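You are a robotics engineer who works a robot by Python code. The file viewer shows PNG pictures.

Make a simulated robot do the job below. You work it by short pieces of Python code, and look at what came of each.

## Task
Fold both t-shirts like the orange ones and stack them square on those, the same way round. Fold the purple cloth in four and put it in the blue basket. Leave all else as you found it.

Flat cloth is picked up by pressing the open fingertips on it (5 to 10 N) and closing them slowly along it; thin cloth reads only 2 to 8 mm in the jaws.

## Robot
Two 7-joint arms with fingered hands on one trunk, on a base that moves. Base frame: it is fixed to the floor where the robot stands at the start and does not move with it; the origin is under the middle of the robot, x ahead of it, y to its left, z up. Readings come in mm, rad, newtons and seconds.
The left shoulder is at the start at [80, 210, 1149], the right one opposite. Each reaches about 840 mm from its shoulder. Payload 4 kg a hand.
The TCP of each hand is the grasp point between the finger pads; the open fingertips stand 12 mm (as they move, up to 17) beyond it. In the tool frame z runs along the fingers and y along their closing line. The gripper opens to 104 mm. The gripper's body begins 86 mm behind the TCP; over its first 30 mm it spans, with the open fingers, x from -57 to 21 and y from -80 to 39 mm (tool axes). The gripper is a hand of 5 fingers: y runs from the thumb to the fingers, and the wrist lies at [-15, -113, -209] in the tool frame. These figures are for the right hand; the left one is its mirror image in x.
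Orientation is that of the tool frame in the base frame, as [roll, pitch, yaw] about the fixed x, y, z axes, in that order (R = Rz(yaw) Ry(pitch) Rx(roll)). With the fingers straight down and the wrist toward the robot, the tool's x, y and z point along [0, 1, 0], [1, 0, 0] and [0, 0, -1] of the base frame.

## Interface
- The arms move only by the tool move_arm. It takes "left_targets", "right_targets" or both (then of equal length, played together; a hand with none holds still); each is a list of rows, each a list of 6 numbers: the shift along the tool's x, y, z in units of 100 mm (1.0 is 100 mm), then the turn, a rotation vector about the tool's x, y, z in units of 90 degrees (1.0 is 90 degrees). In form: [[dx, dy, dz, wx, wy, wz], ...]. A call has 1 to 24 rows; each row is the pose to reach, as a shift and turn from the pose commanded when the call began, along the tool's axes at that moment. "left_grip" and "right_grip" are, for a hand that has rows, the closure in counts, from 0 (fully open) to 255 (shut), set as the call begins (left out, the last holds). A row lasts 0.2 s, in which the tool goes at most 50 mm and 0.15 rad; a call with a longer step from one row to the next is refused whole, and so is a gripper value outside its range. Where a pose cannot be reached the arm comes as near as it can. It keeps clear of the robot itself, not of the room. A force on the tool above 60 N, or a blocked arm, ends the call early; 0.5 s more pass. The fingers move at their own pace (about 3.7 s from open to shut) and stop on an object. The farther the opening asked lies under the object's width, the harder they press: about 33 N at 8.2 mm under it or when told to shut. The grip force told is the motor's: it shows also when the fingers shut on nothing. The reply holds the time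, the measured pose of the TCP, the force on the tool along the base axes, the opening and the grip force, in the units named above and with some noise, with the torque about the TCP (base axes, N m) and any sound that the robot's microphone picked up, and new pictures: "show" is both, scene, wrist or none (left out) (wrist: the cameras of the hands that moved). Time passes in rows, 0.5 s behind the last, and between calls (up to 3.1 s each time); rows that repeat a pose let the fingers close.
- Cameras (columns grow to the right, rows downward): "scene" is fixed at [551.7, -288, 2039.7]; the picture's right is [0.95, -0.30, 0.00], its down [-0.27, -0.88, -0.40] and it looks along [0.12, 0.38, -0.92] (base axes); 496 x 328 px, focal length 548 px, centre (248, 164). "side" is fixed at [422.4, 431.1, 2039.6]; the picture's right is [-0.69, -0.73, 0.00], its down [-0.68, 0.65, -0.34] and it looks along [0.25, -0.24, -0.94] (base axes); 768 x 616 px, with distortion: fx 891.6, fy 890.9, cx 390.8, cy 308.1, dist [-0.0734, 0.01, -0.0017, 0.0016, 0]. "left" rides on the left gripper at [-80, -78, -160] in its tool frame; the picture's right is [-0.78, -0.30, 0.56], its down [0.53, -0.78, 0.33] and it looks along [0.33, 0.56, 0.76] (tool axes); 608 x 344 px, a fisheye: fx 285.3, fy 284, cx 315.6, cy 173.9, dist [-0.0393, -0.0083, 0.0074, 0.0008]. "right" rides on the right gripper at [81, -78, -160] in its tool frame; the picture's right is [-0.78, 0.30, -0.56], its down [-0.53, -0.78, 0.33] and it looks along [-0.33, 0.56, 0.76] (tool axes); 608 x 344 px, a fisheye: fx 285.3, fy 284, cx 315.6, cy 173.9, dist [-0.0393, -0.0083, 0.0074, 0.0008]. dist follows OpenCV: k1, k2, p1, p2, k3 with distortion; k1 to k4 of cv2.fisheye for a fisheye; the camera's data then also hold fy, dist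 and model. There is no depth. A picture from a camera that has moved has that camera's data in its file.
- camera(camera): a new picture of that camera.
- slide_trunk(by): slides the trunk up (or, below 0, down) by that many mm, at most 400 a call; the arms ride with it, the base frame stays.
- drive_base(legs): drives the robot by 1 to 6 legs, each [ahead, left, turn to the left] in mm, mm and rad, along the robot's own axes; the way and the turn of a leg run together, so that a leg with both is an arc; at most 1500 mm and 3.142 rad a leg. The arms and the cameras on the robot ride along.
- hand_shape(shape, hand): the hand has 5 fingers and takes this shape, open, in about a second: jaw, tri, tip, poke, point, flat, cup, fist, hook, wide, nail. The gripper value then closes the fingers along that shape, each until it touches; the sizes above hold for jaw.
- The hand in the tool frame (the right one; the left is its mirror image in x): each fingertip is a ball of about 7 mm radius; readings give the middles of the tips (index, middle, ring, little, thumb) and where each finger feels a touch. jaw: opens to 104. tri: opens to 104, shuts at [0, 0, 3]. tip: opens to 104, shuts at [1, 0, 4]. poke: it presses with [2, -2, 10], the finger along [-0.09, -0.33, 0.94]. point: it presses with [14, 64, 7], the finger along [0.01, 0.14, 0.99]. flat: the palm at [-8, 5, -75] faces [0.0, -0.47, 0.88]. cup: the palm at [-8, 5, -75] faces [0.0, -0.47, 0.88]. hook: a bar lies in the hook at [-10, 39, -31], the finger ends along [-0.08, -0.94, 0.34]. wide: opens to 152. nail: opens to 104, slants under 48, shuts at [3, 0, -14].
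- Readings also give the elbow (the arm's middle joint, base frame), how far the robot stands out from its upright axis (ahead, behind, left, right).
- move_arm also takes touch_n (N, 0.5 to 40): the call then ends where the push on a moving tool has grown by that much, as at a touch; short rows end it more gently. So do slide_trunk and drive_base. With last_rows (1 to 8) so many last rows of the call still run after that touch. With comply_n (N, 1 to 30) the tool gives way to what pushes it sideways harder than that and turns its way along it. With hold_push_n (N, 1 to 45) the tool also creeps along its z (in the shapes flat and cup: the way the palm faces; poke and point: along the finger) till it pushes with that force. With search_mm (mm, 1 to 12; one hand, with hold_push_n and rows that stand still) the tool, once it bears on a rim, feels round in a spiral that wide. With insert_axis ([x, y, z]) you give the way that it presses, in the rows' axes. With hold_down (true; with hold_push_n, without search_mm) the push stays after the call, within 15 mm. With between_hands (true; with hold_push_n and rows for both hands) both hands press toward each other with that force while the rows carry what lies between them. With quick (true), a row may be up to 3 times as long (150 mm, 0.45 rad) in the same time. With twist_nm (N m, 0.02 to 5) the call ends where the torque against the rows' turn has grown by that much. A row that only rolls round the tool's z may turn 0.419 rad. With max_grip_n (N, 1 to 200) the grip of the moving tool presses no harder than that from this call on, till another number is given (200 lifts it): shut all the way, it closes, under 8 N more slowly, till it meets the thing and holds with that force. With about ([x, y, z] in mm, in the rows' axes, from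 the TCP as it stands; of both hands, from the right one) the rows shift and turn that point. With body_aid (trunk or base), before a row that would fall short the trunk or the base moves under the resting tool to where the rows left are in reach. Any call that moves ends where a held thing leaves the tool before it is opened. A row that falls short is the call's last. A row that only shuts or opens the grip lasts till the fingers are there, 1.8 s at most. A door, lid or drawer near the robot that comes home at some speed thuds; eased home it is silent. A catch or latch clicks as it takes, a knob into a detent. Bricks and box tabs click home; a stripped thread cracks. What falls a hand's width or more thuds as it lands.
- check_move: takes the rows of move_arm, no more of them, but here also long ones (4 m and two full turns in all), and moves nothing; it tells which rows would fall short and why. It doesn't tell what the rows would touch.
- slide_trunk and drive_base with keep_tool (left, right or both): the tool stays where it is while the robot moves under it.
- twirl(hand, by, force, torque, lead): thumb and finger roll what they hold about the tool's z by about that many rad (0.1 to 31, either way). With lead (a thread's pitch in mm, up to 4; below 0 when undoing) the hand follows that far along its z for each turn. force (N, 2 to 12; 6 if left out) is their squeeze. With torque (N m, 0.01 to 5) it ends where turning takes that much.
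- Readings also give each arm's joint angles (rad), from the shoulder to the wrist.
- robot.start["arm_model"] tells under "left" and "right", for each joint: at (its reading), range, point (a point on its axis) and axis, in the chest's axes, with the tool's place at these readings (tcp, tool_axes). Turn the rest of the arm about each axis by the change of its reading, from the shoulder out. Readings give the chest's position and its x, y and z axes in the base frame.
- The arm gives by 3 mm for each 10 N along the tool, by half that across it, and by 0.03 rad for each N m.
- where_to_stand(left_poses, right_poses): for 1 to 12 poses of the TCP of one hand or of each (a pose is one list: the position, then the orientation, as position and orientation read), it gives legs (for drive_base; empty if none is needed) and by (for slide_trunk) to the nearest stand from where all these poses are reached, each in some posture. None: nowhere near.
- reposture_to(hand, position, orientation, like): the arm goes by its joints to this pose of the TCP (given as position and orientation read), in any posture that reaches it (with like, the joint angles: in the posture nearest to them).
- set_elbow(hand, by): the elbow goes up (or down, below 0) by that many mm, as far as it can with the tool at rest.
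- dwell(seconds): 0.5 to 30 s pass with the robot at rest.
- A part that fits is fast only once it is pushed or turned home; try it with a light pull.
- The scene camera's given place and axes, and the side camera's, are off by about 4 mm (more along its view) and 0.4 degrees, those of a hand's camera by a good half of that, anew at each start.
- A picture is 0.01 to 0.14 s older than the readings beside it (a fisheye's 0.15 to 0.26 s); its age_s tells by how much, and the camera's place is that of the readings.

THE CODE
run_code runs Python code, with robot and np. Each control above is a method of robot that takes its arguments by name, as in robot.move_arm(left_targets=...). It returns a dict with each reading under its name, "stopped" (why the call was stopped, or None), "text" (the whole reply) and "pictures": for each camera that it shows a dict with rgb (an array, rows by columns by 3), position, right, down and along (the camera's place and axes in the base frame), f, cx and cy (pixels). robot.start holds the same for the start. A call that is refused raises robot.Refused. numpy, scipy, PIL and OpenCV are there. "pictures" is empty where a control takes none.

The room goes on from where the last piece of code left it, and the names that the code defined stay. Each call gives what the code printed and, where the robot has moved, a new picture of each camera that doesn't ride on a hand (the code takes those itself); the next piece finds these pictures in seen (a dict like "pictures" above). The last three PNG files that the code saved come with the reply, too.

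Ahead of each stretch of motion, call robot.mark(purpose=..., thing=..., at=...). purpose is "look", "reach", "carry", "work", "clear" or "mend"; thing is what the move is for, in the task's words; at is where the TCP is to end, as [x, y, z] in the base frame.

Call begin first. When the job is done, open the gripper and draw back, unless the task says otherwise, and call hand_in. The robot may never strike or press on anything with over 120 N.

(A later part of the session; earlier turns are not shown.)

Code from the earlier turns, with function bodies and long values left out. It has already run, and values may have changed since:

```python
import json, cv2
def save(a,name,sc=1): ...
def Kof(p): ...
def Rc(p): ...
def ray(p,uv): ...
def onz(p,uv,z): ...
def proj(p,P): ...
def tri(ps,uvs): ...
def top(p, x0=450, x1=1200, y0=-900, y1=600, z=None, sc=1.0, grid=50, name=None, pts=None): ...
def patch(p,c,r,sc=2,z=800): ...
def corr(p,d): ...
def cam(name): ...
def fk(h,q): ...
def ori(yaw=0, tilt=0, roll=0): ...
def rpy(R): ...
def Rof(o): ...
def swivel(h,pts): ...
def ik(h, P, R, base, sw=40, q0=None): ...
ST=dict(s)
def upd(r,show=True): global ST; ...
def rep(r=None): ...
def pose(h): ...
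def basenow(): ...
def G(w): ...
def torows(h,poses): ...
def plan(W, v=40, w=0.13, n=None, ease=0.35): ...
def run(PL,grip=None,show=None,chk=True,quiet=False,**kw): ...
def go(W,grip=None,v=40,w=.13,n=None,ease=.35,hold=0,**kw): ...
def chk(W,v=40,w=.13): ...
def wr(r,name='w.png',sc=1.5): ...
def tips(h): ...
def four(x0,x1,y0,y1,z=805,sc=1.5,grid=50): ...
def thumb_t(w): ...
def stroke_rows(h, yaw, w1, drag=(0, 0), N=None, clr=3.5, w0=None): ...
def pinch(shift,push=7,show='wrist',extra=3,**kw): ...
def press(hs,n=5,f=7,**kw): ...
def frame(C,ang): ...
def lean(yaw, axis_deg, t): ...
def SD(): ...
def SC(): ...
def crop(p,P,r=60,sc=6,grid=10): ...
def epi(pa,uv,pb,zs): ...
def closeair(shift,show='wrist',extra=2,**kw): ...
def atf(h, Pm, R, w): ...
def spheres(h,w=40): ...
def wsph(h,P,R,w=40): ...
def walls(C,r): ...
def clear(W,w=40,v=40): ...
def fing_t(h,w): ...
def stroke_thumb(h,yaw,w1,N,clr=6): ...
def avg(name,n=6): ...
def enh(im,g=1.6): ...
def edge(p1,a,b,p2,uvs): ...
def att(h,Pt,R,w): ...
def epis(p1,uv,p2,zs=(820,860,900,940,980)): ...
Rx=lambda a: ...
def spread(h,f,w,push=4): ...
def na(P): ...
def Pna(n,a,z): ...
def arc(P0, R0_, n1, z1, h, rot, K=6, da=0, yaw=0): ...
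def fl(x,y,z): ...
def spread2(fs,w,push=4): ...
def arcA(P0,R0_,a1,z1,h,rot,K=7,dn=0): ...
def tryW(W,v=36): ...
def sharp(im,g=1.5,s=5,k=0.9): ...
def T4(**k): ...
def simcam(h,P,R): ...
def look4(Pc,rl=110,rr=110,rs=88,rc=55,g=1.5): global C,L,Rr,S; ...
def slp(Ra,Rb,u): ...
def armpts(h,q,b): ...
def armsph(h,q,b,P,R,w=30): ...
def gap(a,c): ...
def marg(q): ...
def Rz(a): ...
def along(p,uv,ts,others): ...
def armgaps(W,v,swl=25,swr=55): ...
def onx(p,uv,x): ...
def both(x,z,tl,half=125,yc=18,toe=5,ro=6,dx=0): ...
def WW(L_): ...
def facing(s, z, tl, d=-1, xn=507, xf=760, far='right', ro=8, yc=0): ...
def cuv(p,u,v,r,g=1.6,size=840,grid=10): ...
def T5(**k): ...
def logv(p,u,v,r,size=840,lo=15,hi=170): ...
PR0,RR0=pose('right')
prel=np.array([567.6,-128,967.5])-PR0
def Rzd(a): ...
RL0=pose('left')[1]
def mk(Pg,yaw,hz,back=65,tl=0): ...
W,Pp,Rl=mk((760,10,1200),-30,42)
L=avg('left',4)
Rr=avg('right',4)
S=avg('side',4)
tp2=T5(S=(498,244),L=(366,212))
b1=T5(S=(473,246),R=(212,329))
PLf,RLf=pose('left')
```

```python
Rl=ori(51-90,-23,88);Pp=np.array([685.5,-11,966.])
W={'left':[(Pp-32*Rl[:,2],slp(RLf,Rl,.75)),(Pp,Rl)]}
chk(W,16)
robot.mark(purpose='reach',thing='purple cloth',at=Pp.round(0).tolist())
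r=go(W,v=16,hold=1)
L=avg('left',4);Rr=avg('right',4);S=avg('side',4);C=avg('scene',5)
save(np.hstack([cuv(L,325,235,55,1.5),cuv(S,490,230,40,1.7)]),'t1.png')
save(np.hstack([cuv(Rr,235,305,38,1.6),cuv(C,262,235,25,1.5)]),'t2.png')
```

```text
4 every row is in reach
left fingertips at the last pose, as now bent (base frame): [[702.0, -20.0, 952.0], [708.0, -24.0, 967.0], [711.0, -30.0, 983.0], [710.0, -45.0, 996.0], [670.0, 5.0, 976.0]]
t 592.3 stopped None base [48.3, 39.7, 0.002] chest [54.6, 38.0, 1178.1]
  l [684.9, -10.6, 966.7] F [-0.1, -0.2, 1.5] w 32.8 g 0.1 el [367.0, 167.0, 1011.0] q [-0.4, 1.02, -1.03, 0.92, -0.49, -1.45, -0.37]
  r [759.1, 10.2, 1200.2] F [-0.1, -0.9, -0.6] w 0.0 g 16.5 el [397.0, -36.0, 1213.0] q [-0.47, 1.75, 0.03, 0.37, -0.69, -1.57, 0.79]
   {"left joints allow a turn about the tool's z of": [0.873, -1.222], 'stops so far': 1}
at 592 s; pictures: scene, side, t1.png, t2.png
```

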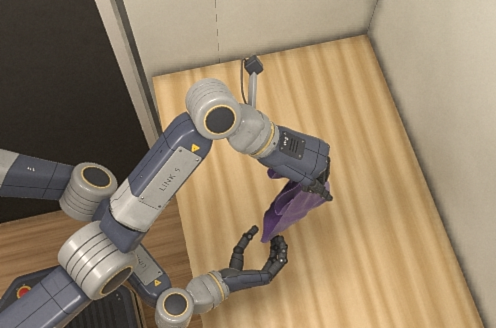

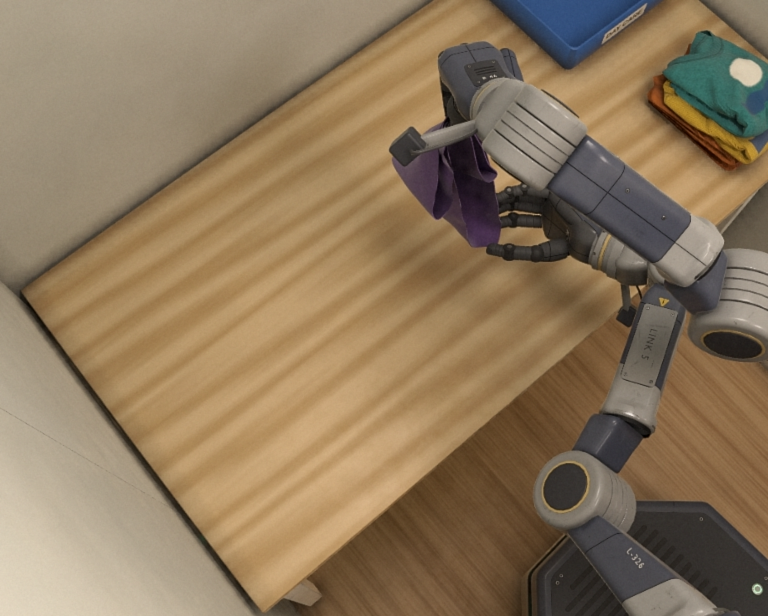

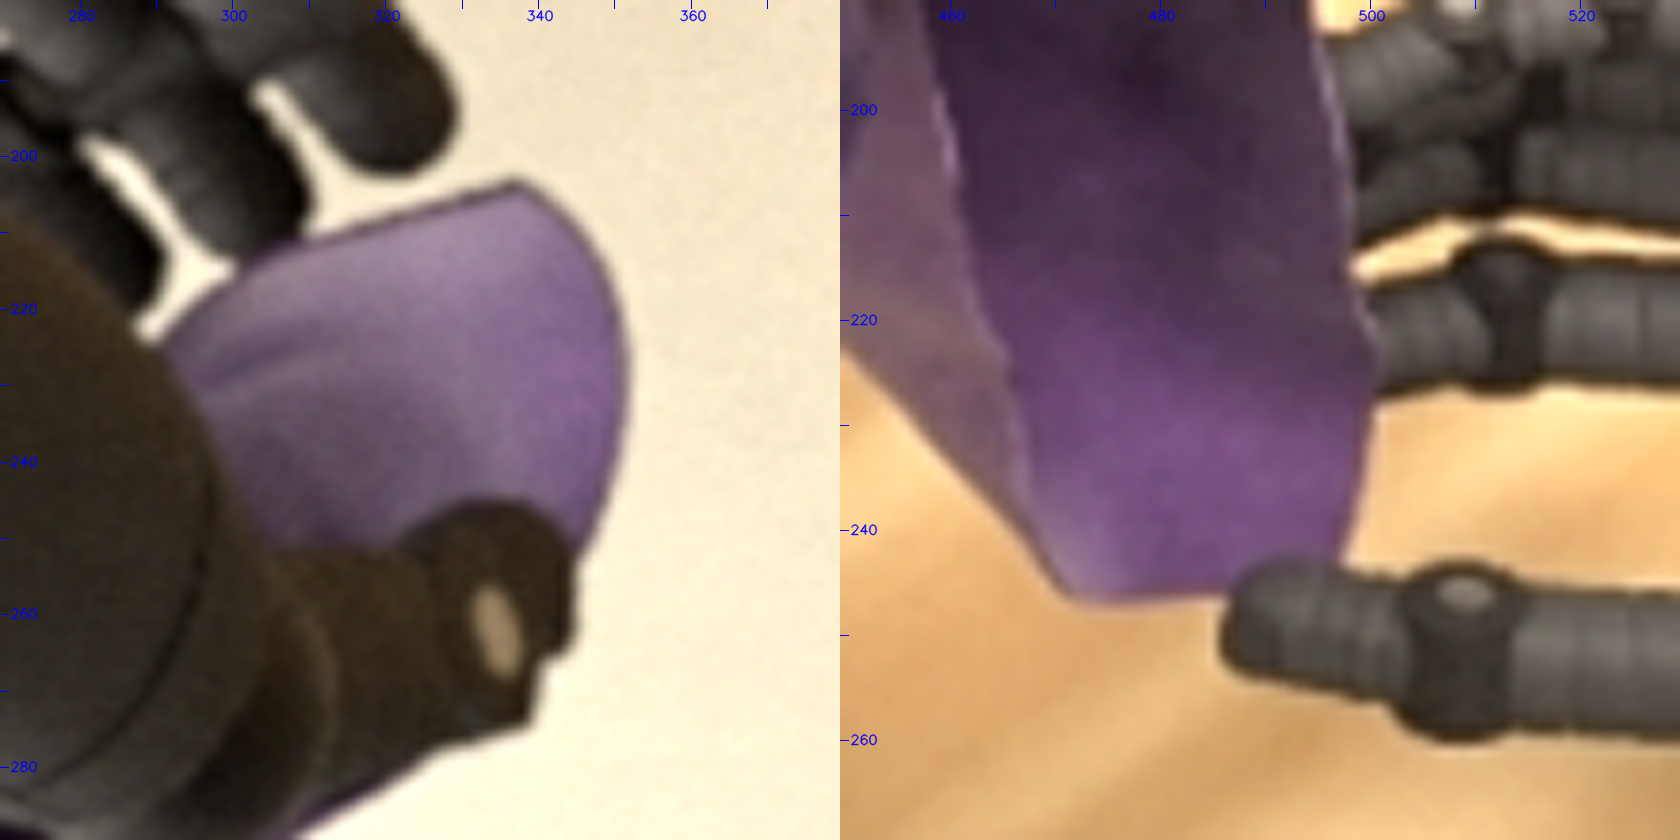

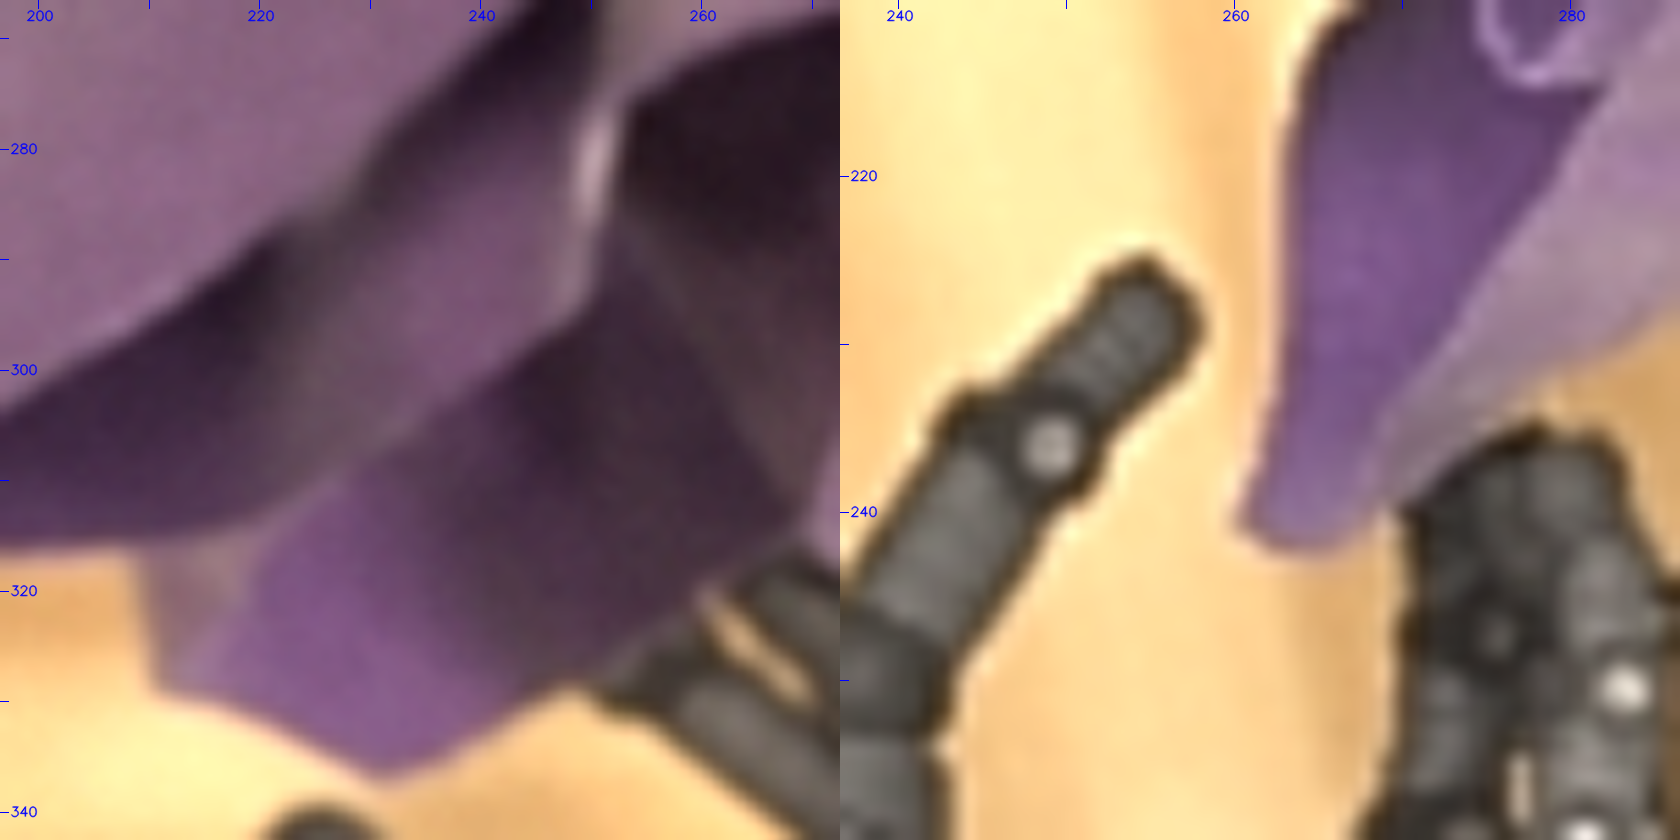

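```python
r=closeair({'left':0},show=None,max_grip_n=16)
print(np.round(ST['left_fingertips'],0))
L=avg('left',4);Rr=avg('right',4);S=avg('side',4);C=avg('scene',5)
save(np.hstack([cuv(L,325,235,55,1.5),cuv(S,490,230,40,1.7)]),'t1.png')
```

```text
t 595.8 stopped None base [48.3, 39.7, 0.002] chest [54.5, 38.0, 1178.1]
  l [685.0, -11.3, 965.9] F [-0.5, 0.2, 2.1] w 0.0 g 15.6 el [366.0, 166.0, 1011.0] q [-0.4, 1.02, -1.03, 0.91, -0.49, -1.45, -0.37]
  r [759.2, 10.2, 1200.1] F [-0.2, -0.9, -0.9] w 0.0 g 16.3 el [397.0, -36.0, 1213.0] q [-0.47, 1.75, 0.03, 0.37, -0.69, -1.57, 0.79]
   {"left joints allow a turn about the tool's z of": [0.873, -1.222], 'stops so far': 1}
[[ -4.   2.   4.]
 [ 11.   2.   4.]
 [ 28.  -0.   0.]
 [ 42.   3. -12.]
 [  2.  -7.   4.]]
at 596 s; pictures: scene, side, t1.png
```

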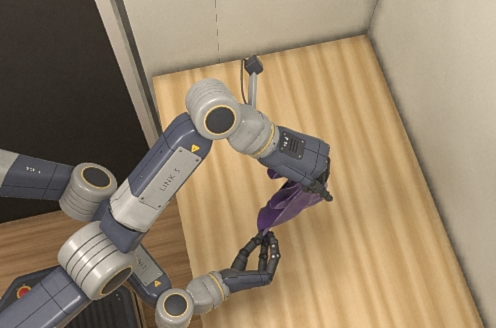

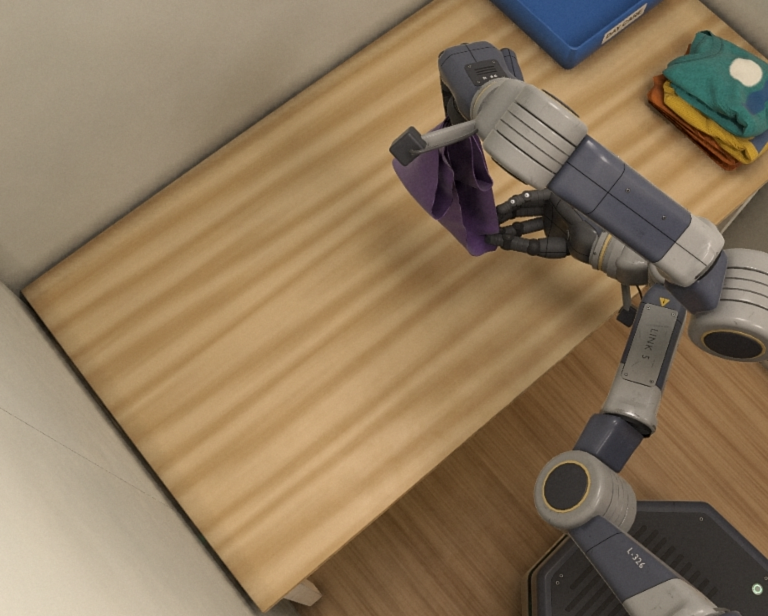

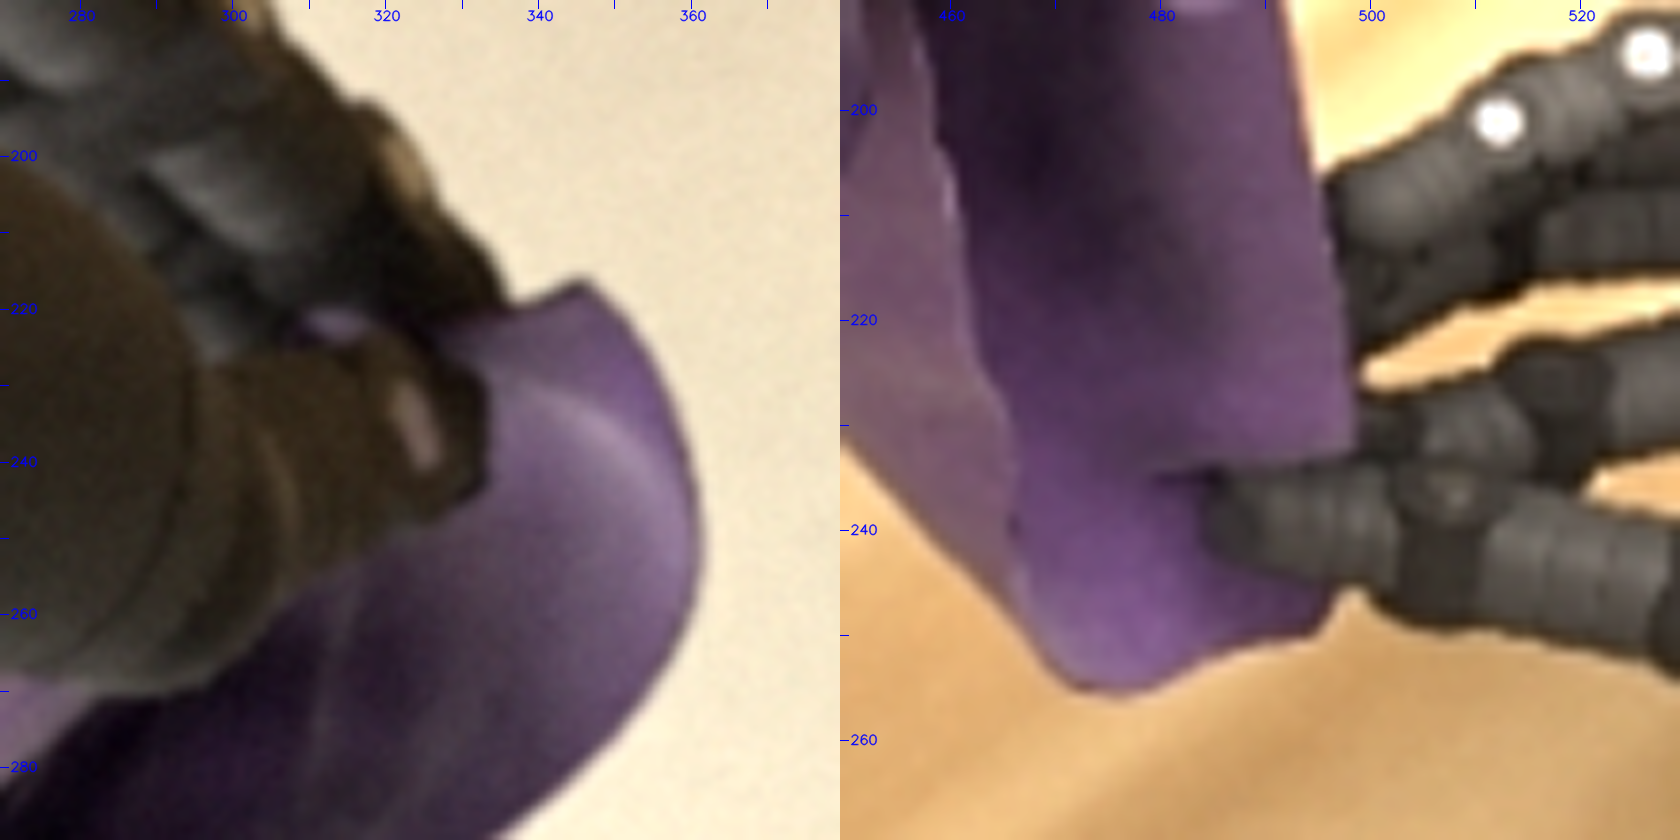

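```python
W={'left':[(np.array([684,50,1005.]),ori(-43,-15,62)),(np.array([690,98,1085.]),ori(-48,-2,32)),(np.array([690,108,1165.]),ori(-52,8,5))],
   'right':[(np.array([741,-63,1198.]),ori(-20,10,5)),(np.array([716,-116,1170.]),ori(-12,10,18)),(np.array([696,-124,1115.]),ori(-8,10,35))]}
chk(W,32);clear(W,10);armgaps(W,32,swl=45,swr=30)
```

```text
13 every row is in reach
left fingertips at the last pose, as now bent (base frame): [[689.0, 103.0, 1162.0], [700.0, 113.0, 1163.0], [711.0, 126.0, 1168.0], [722.0, 134.0, 1181.0], [687.0, 115.0, 1162.0]]
right fingertips at the last pose, as now bent (base frame): [[697.0, -121.0, 1114.0], [696.0, -132.0, 1105.0], [695.0, -146.0, 1100.0], [732.0, -172.0, 1108.0], [685.0, -121.0, 1109.0]]
hand-hand [173, 160, 134, 114, 104, 107, 99, 110, 136, 158, 172, 186, 195] walls b/l/r [338. 269. 353.]
[(61, 0.39, 0.57, 239), (26, 0.35, 0.55, 234), (17, 0.33, 0.52, 231), (29, 0.32, 0.49, 231), (53, 0.32, 0.47, 231), (89, 0.33, 0.47, 232), (100, 0.35, 0.47, 233), (110, 0.39, 0.48, 233), (137, 0.44, 0.49, 230), (158, 0.49, 0.5, 228), (173, 0.55, 0.51, 229), (182, 0.61, 0.52, 233), (191, 0.66, 0.53, 237)]
at 596 s; pictures: scene, side
```

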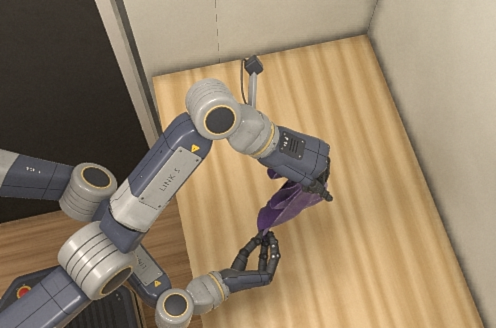

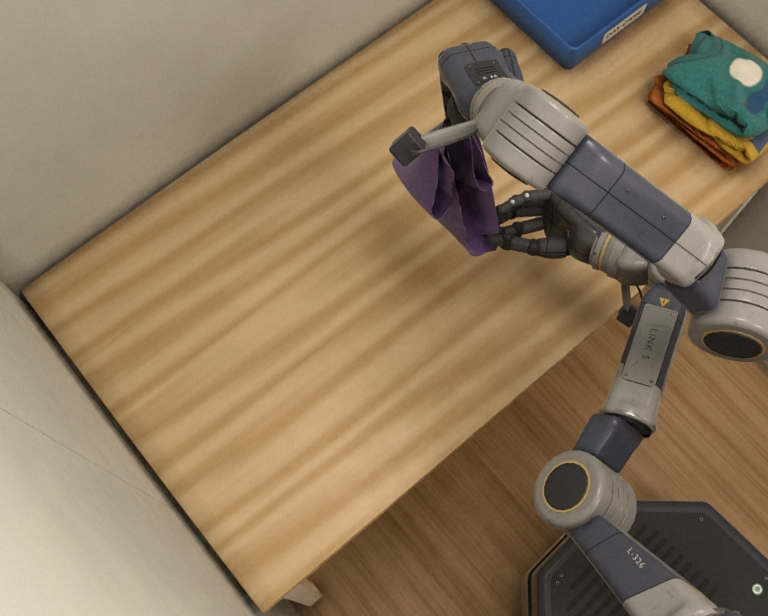

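```python
robot.mark(purpose='mend',thing='purple cloth',at=[690,108,1165])
r=go(W,v=32,hold=1)
look4([690,-10,1060],rl=150,rr=150,rs=130,rc=80,g=1.6)
```

```text
t 599.8 stopped None base [48.3, 39.7, 0.002] chest [54.7, 38.1, 1178.7]
  l [689.2, 108.6, 1165.8] F [-1.1, 1.4, -1.1] w 0.0 g 15.6 el [423.0, 240.0, 1112.0] q [-0.03, 1.41, -0.06, 1.06, 0.58, -1.77, -0.55]
  r [695.3, -123.9, 1115.1] F [-0.9, -0.1, -0.2] w 4.7 g 0.1 el [385.0, -92.0, 1040.0] q [-0.26, 1.14, 0.63, 1.48, 0.03, -1.69, 0.03]
   {"left joints allow a turn about the tool's z of": [0.873, -2.443], "right joints allow a turn about the tool's z of": [2.094, -1.92], 'stops so far': 1}
at 603 s; pictures: scene, side, t1.png, t2.png
```

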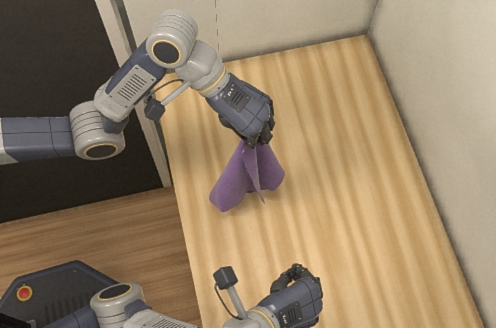

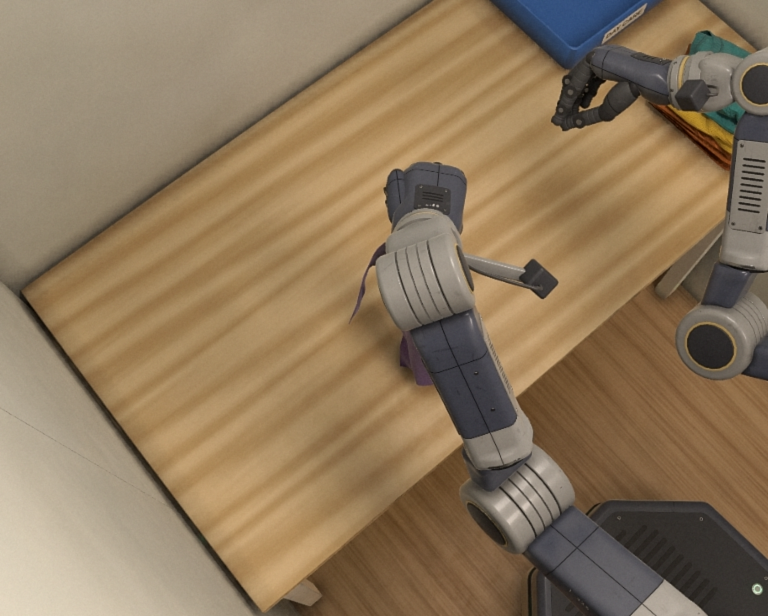

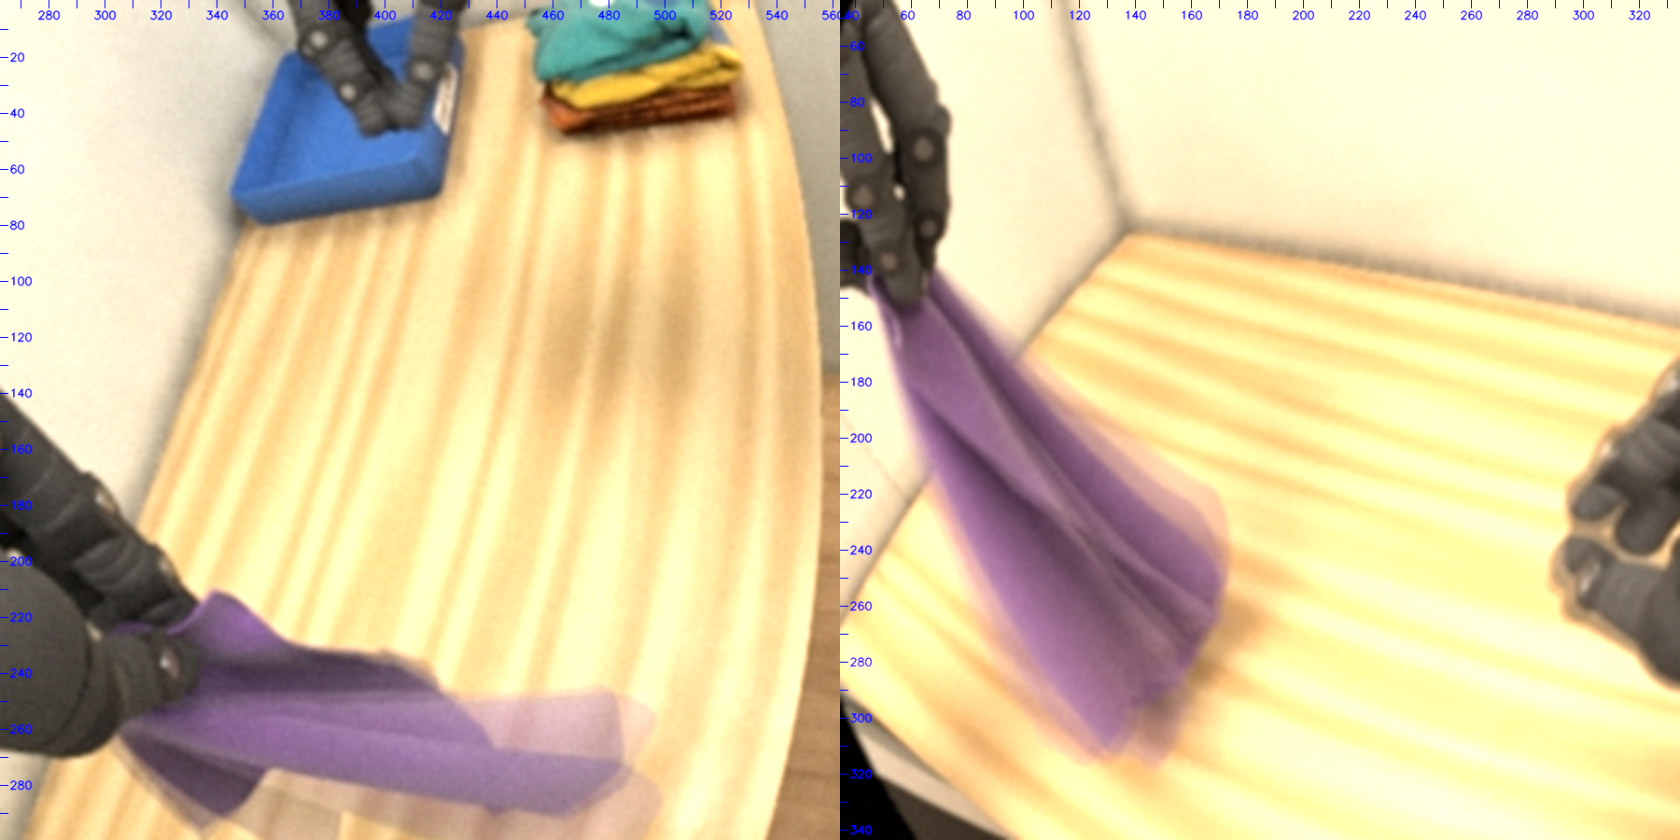

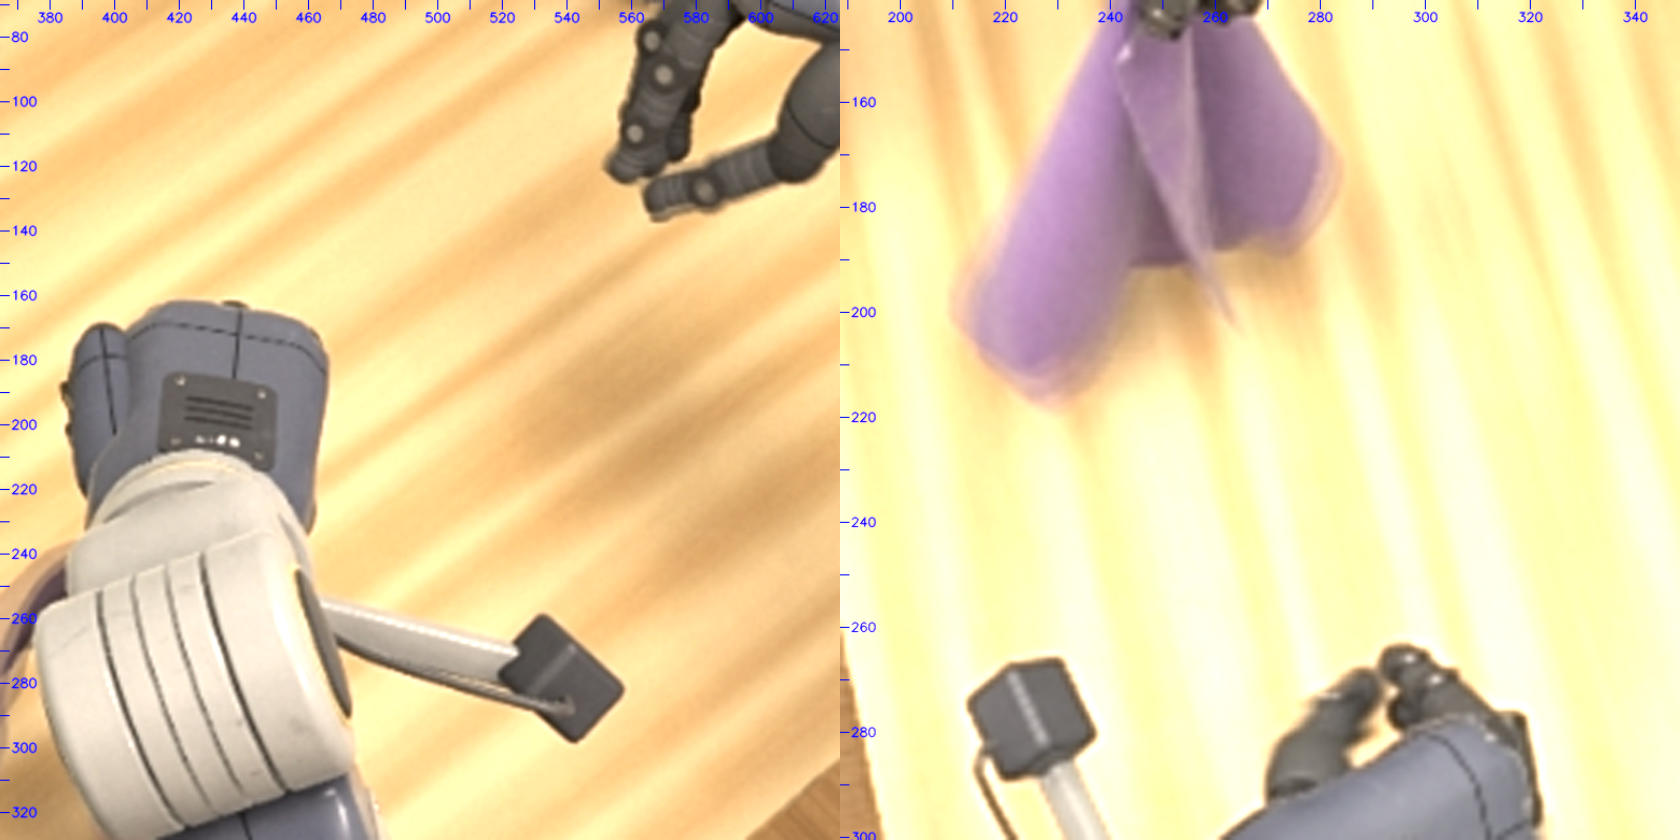

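```python
print(r['text'])
L=avg('left',4);Rr=avg('right',4);S=avg('side',4);C=avg('scene',6)
save(np.hstack([cuv(L,410,255,110,1.5),cuv(Rr,130,235,100,1.5)]),'t1.png')
save(np.hstack([cuv(S,400,310,90,1.7),cuv(C,247,175,48,1.4)]),'t2.png')
```

```text
time_s: 599.8
left_position: [689.2, 108.6, 1165.8]
left_orientation: [2.994, -0.086, 0.676]
left_contact_force: [-1.1, 1.4, -1.1]
left_torque: [-0.25, -0.1, -0.04]
left_gripper_width: 0.0
left_grasp_force: 15.6
left_shape: jaw
left_fingertips: [[-2.4, 1.6, 4.8], [11.9, 4.4, 5.1], [28.1, -0.2, 0.0], [42.0, 1.4, -13.0], [3.0, -6.6, 3.2]]
left_joint angles: [-0.031, 1.414, -0.059, 1.056, 0.581, -1.773, -0.545]
left_elbow: [423.0, 240.0, 1112.0]
right_position: [695.3, -123.9, 1115.1]
right_orientation: [2.938, -0.599, 1.543]
right_contact_force: [-0.9, -0.1, -0.2]
right_torque: [-0.03, -0.13, -0.08]
right_gripper_width: 4.7
right_grasp_force: 0.1
right_shape: jaw
right_fingertips: [[3.3, 4.8, 3.6], [-11.6, 1.4, 3.2], [-26.8, 3.0, 0.4], [-43.2, 39.0, -11.1], [2.5, -8.8, -0.4]]
right_joint angles: [-0.258, 1.145, 0.627, 1.48, 0.028, -1.689, 0.026]
right_elbow: [385.0, -92.0, 1040.0]
left joints allow a turn about the tool's z of: [0.873, -2.443]
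right joints allow a turn about the tool's z of: [2.094, -1.92]
trunk travel left (down, up): [-553.0, 287.0]
robot x, y, heading: [48.3, 39.7, 0.002]
stands out: [690.0, 270.0, 280.0, 330.0]
chest position: [54.7, 38.1, 1178.7]
chest axes: [[1.0, 0.0014, -0.0036], [-0.0014, 1.0, 0.0], [0.0036, 0.0, 1.0]]
stops so far: 1
at 605 s; pictures: t1.png, t2.png
```

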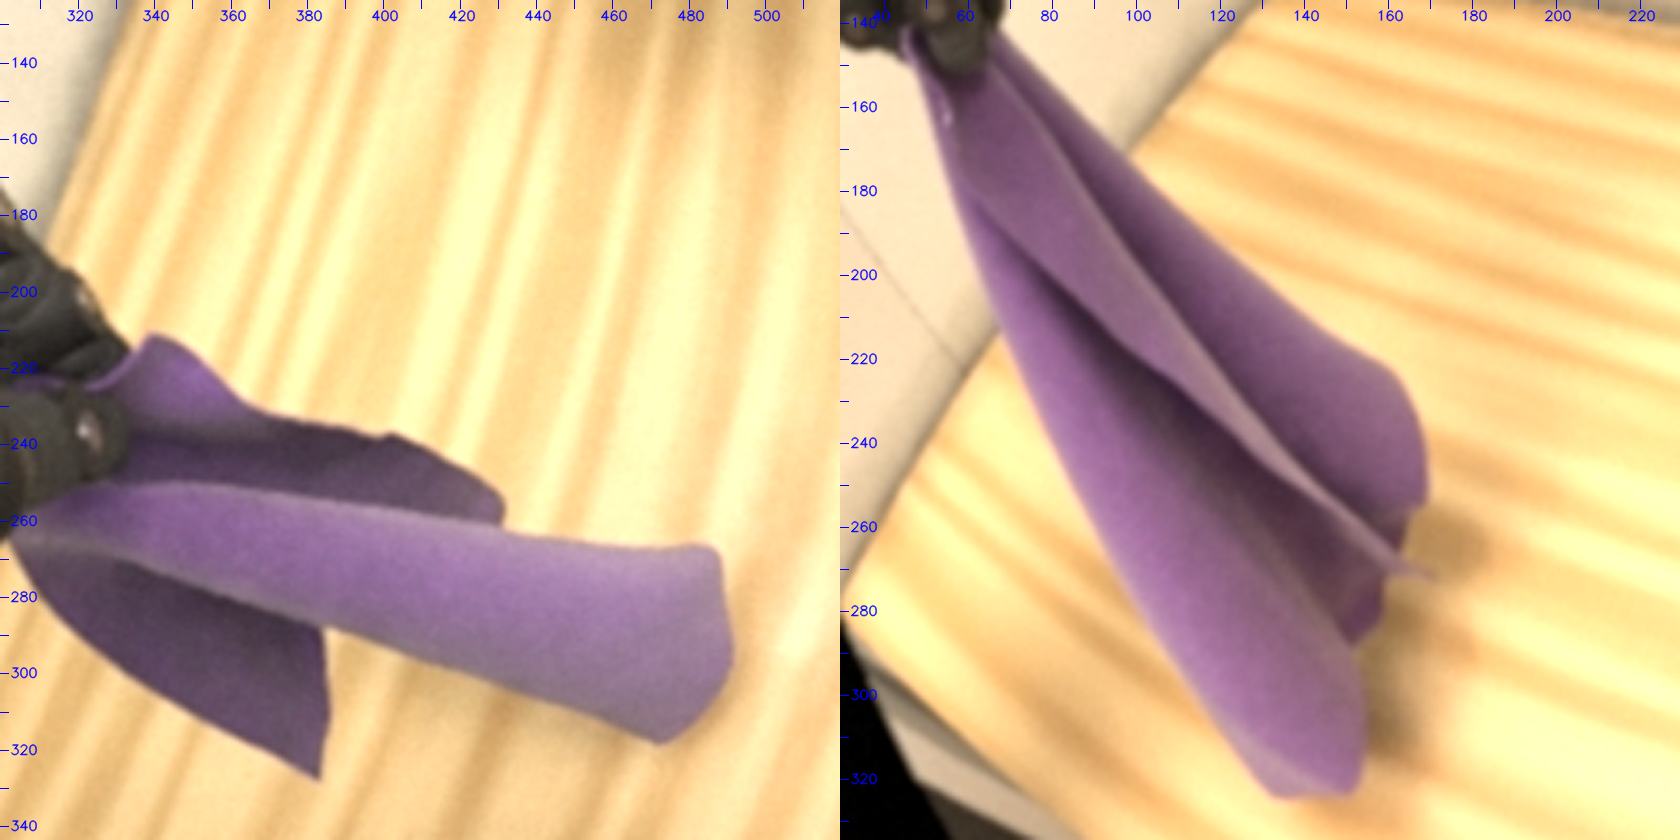

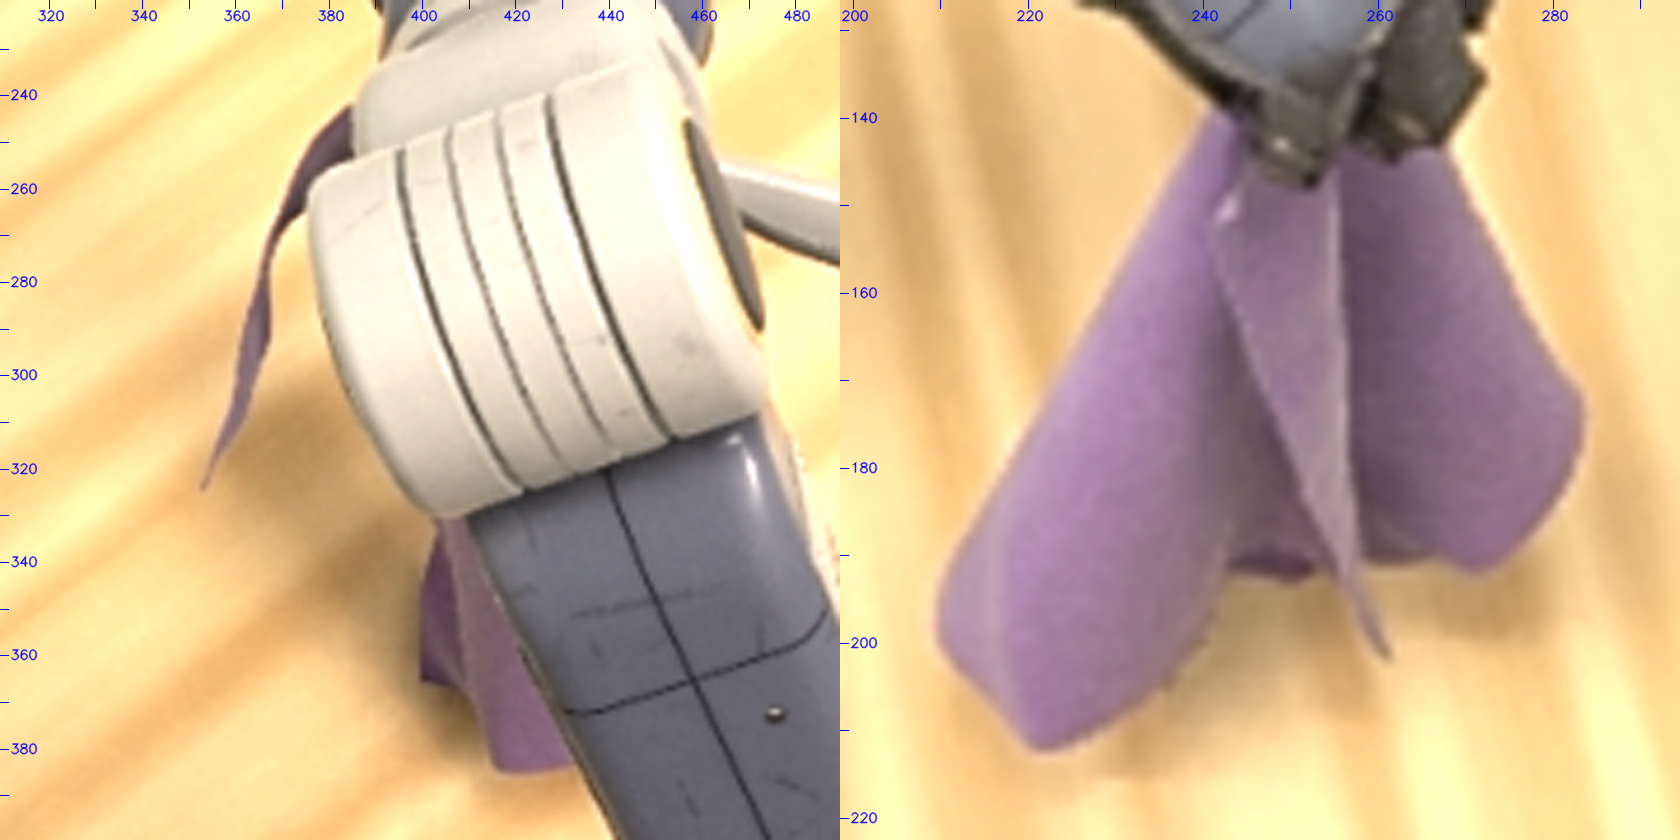

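```python
r=upd(robot.dwell(seconds=0.5)) if False else None
c1=T5(L=(383,328),S=(353,324.5));c3=T5(R=(172,273),C=(261.5,202));
PLf,RLf=pose('left')
print('dist to left',np.linalg.norm(c1-PLf),np.linalg.norm(c3-PLf))
print('P1 top edge',edge(S,(353,324),(366,275),L,[(383,328),(360,316),(340,303),(320,288)]).round(0))
print('P1 low edge',edge(S,(353,324),(368,290),L,[(383,328),(386,310),(384,290)]).round(0))
T5(L=(431,257),R=(172,273));T5(L=(402,237),R=(172,273))
print([proj(L,c3)])
cb=T5(S=(400,365),C=(250,192.5))
print('P3 edges',edge(C,(261.5,202),(242,153),Rr,[(172,273),(150,260),(130,246),(100,221),(70,192)]).round(0))
print(edge(C,(261.5,202),(255,150),Rr,[(172,273),(160,264),(140,245),(120,220),(100,195)]).round(0))
```

```text
{'L': (383, 328), 'S': (353, 324.5)} [722. 204. 956.] [2.1 2.1] to right grip 365.0 {'R': [104.0, 224.0], 'C': [251.0, 142.0]}
{'R': (172, 273), 'C': (261.5, 202)} [711.  89. 882.] [0.4 0.4] to right grip 316.0 {'L': [433.0, 258.0], 'S': [420.0, 292.0]}
dist to left 232.2660033906008 285.29748545942033
P1 top edge [[ 722.  202.  962.]
 [ 724.  184. 1024.]
 [ 727.  170. 1065.]
 [ 731.  158. 1099.]]
P1 low edge [[721. 201. 964.]
 [734. 179. 946.]
 [746. 152. 947.]]
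{'L': (431, 257), 'R': (172, 273)} [711.  88. 885.] [1.5 1.5] to right grip 313.0 {'S': [421.0, 291.0], 'C': [262.0, 202.0]}
{'L': (402, 237), 'R': (172, 273)} [716.  67. 942.] [24.4 24.4] to right grip 259.0 {'S': [431.0, 263.0], 'C': [268.0, 201.0]}
[array([[432.59 , 258.099]])]
{'S': (400, 365), 'C': (250, 192.5)} [694. 158. 760.] [14.4 14.4] to right grip 454.0 {'L': [451.0, 303.0], 'R': [163.0, 296.0]}
P3 edges [[ 712.   91.  879.]
 [ 703.  106.  930.]
 [ 695.  113.  979.]
 [ 685.  116. 1048.]
 [ 675.  118. 1109.]]
[[ 713.   93.  876.]
 [ 714.  109.  895.]
 [ 712.  118.  954.]
 [ 704.  106. 1029.]
 [ 701.  106. 1079.]]
at 605 s; pictures: none, as the robot has not moved
```

```python
PLf,RLf=pose('left');PRt,RRt=pose('right')
e1=np.array([24,-52,-9.]);e1/=np.linalg.norm(e1);e2=np.array([2,-20,68.]);e2/=np.linalg.norm(e2)
pin=c1+17*e1+17*e2;prel=pin-PLf;print(pin,np.cross(e1,e2),e1@e2)
def mk2(Pg,D,psi,back=65,ro=78):
    Rg=Rzd(D)@RLf;Pg=np.array(Pg,float);Pp=Pg+Rzd(D)@prel
    Rr_=ori(psi-90,0,ro);pre=Pp-back*Rr_[:,2]
    W={'left':[(PLf+.5*(Pg-PLf)+[0,0,12],Rzd(.5*D)@RLf),(Pg,Rg),(Pg,Rg)],
       'right':[(PRt+.35*(pre-PRt)+[-35,-25,0],slp(RRt,Rr_,.4)),(pre+[-20,-60,15],slp(RRt,Rr_,.85)),(pre,Rr_)]}
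    return W,Pp,Rr_
for Pg_,D,psi in[((720,150,1195),100,50),((740,150,1195),90,42),((740,110,1195),80,35),((720,200,1195),100,50),((700,110,1195),100,50),((760,150,1190),80,35)]:
    W,Pp,Rr_=mk2(Pg_,D,psi);W['left'].append(W['left'][-1]);W['right'].append((Pp,Rr_));print(Pg_,D,psi,Pp.round(0),end=' ');tryW(W,40)
```

```text
[729.774 183.662 970.156] [-0.904 -0.401 -0.091] 0.11579106861599141
(720, 150, 1195) 100 50 [639. 177. 999.] 18 every row is in reach
(740, 150, 1195) 90 42 [665. 191. 999.] 17 every row is in reach
(740, 110, 1195) 80 35 [673. 163. 999.] 15 every row is in reach
(720, 200, 1195) 100 50 [639. 227. 999.] 18 every row is in reach
(700, 110, 1195) 100 50 [619. 137. 999.] 18 every row is in reach
(760, 150, 1190) 80 35 [693. 203. 994.] 15 every row is in reach
at 605 s; pictures: scene, side
```

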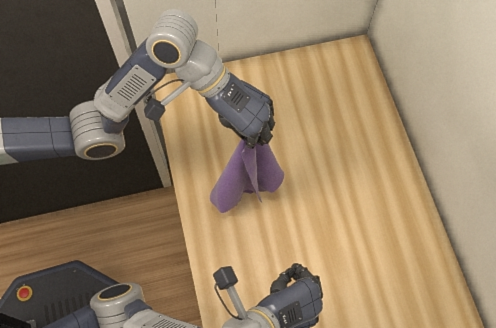

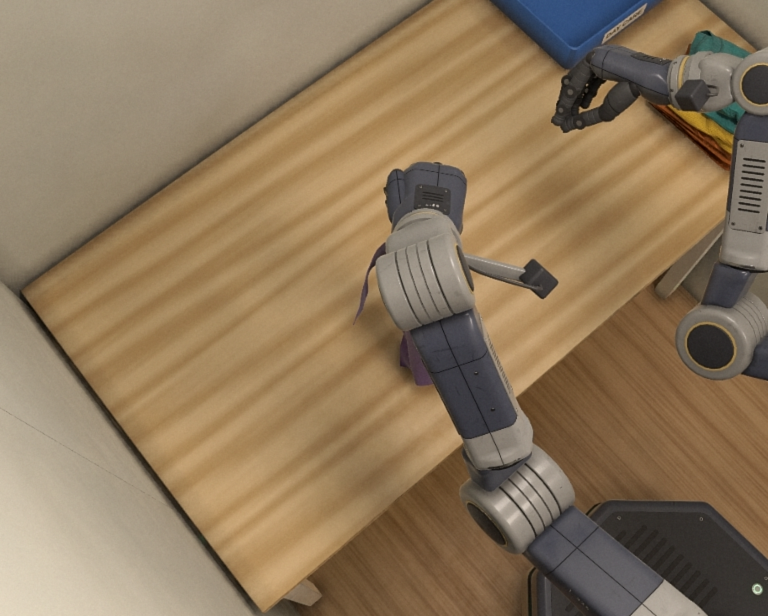

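```python
W,Pp,Rr_=mk2((722,135,1198),100,50)
robot.mark(purpose='reach',thing='purple cloth',at=Pp.round(0).tolist())
r=go(W,grip={'right':34},v=36,hold=3)
```

```text
t 609.5 stopped None base [48.3, 39.7, 0.002] chest [53.7, 38.5, 1177.4]
  l [722.1, 135.3, 1197.7] F [-0.9, 0.4, 0.9] w 0.0 g 15.9 el [412.0, 154.0, 1222.0] q [-0.35, 1.78, -0.4, 0.35, -0.38, -1.85, 0.97]
  r [600.5, 113.6, 1015.9] F [-2.5, 0.6, -0.7] w 32.0 g 0.1 el [106.0, -16.0, 922.0] q [-1.61, 0.57, 1.24, 1.79, -0.53, -0.52, 1.4]
   {"left joints allow a turn about the tool's z of": [1.92, 0.0], "right joints allow a turn about the tool's z of": [3.84, -6.283], 'stops so far': 1}
at 610 s; pictures: scene, side
```

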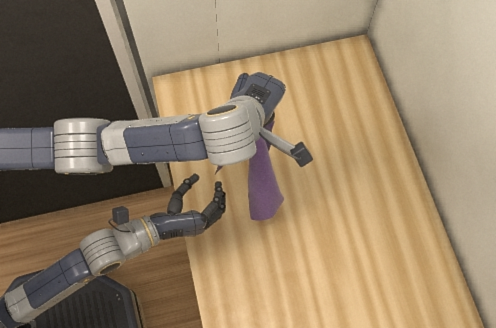

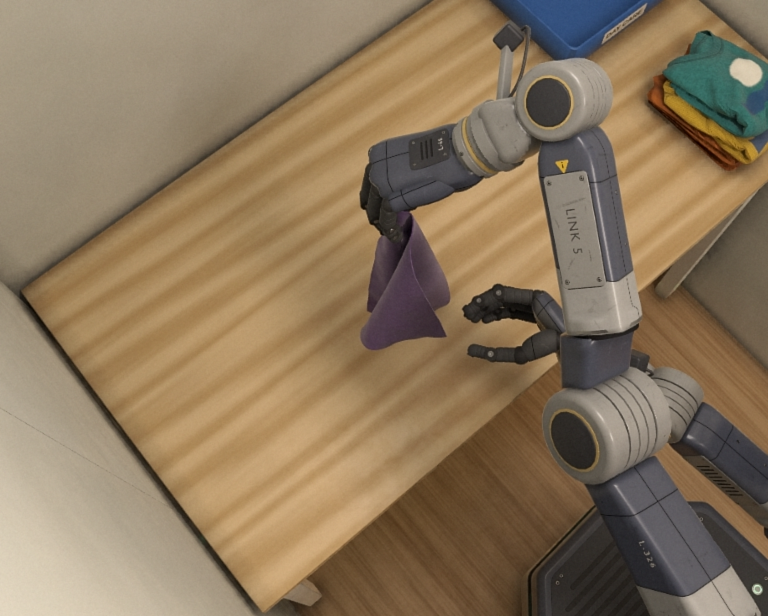

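```python
look4(Pp,rl=100,rr=100,rs=70,rc=45,g=1.6)
save(np.hstack([cv2.resize(enh(L['rgb'],1.3),None,fx=1.4,fy=1.4),cv2.resize(enh(Rr['rgb'],1.3),None,fx=1.4,fy=1.4)]),'t3.png')
```

```text
at 613 s; pictures: t1.png, t2.png, t3.png
```

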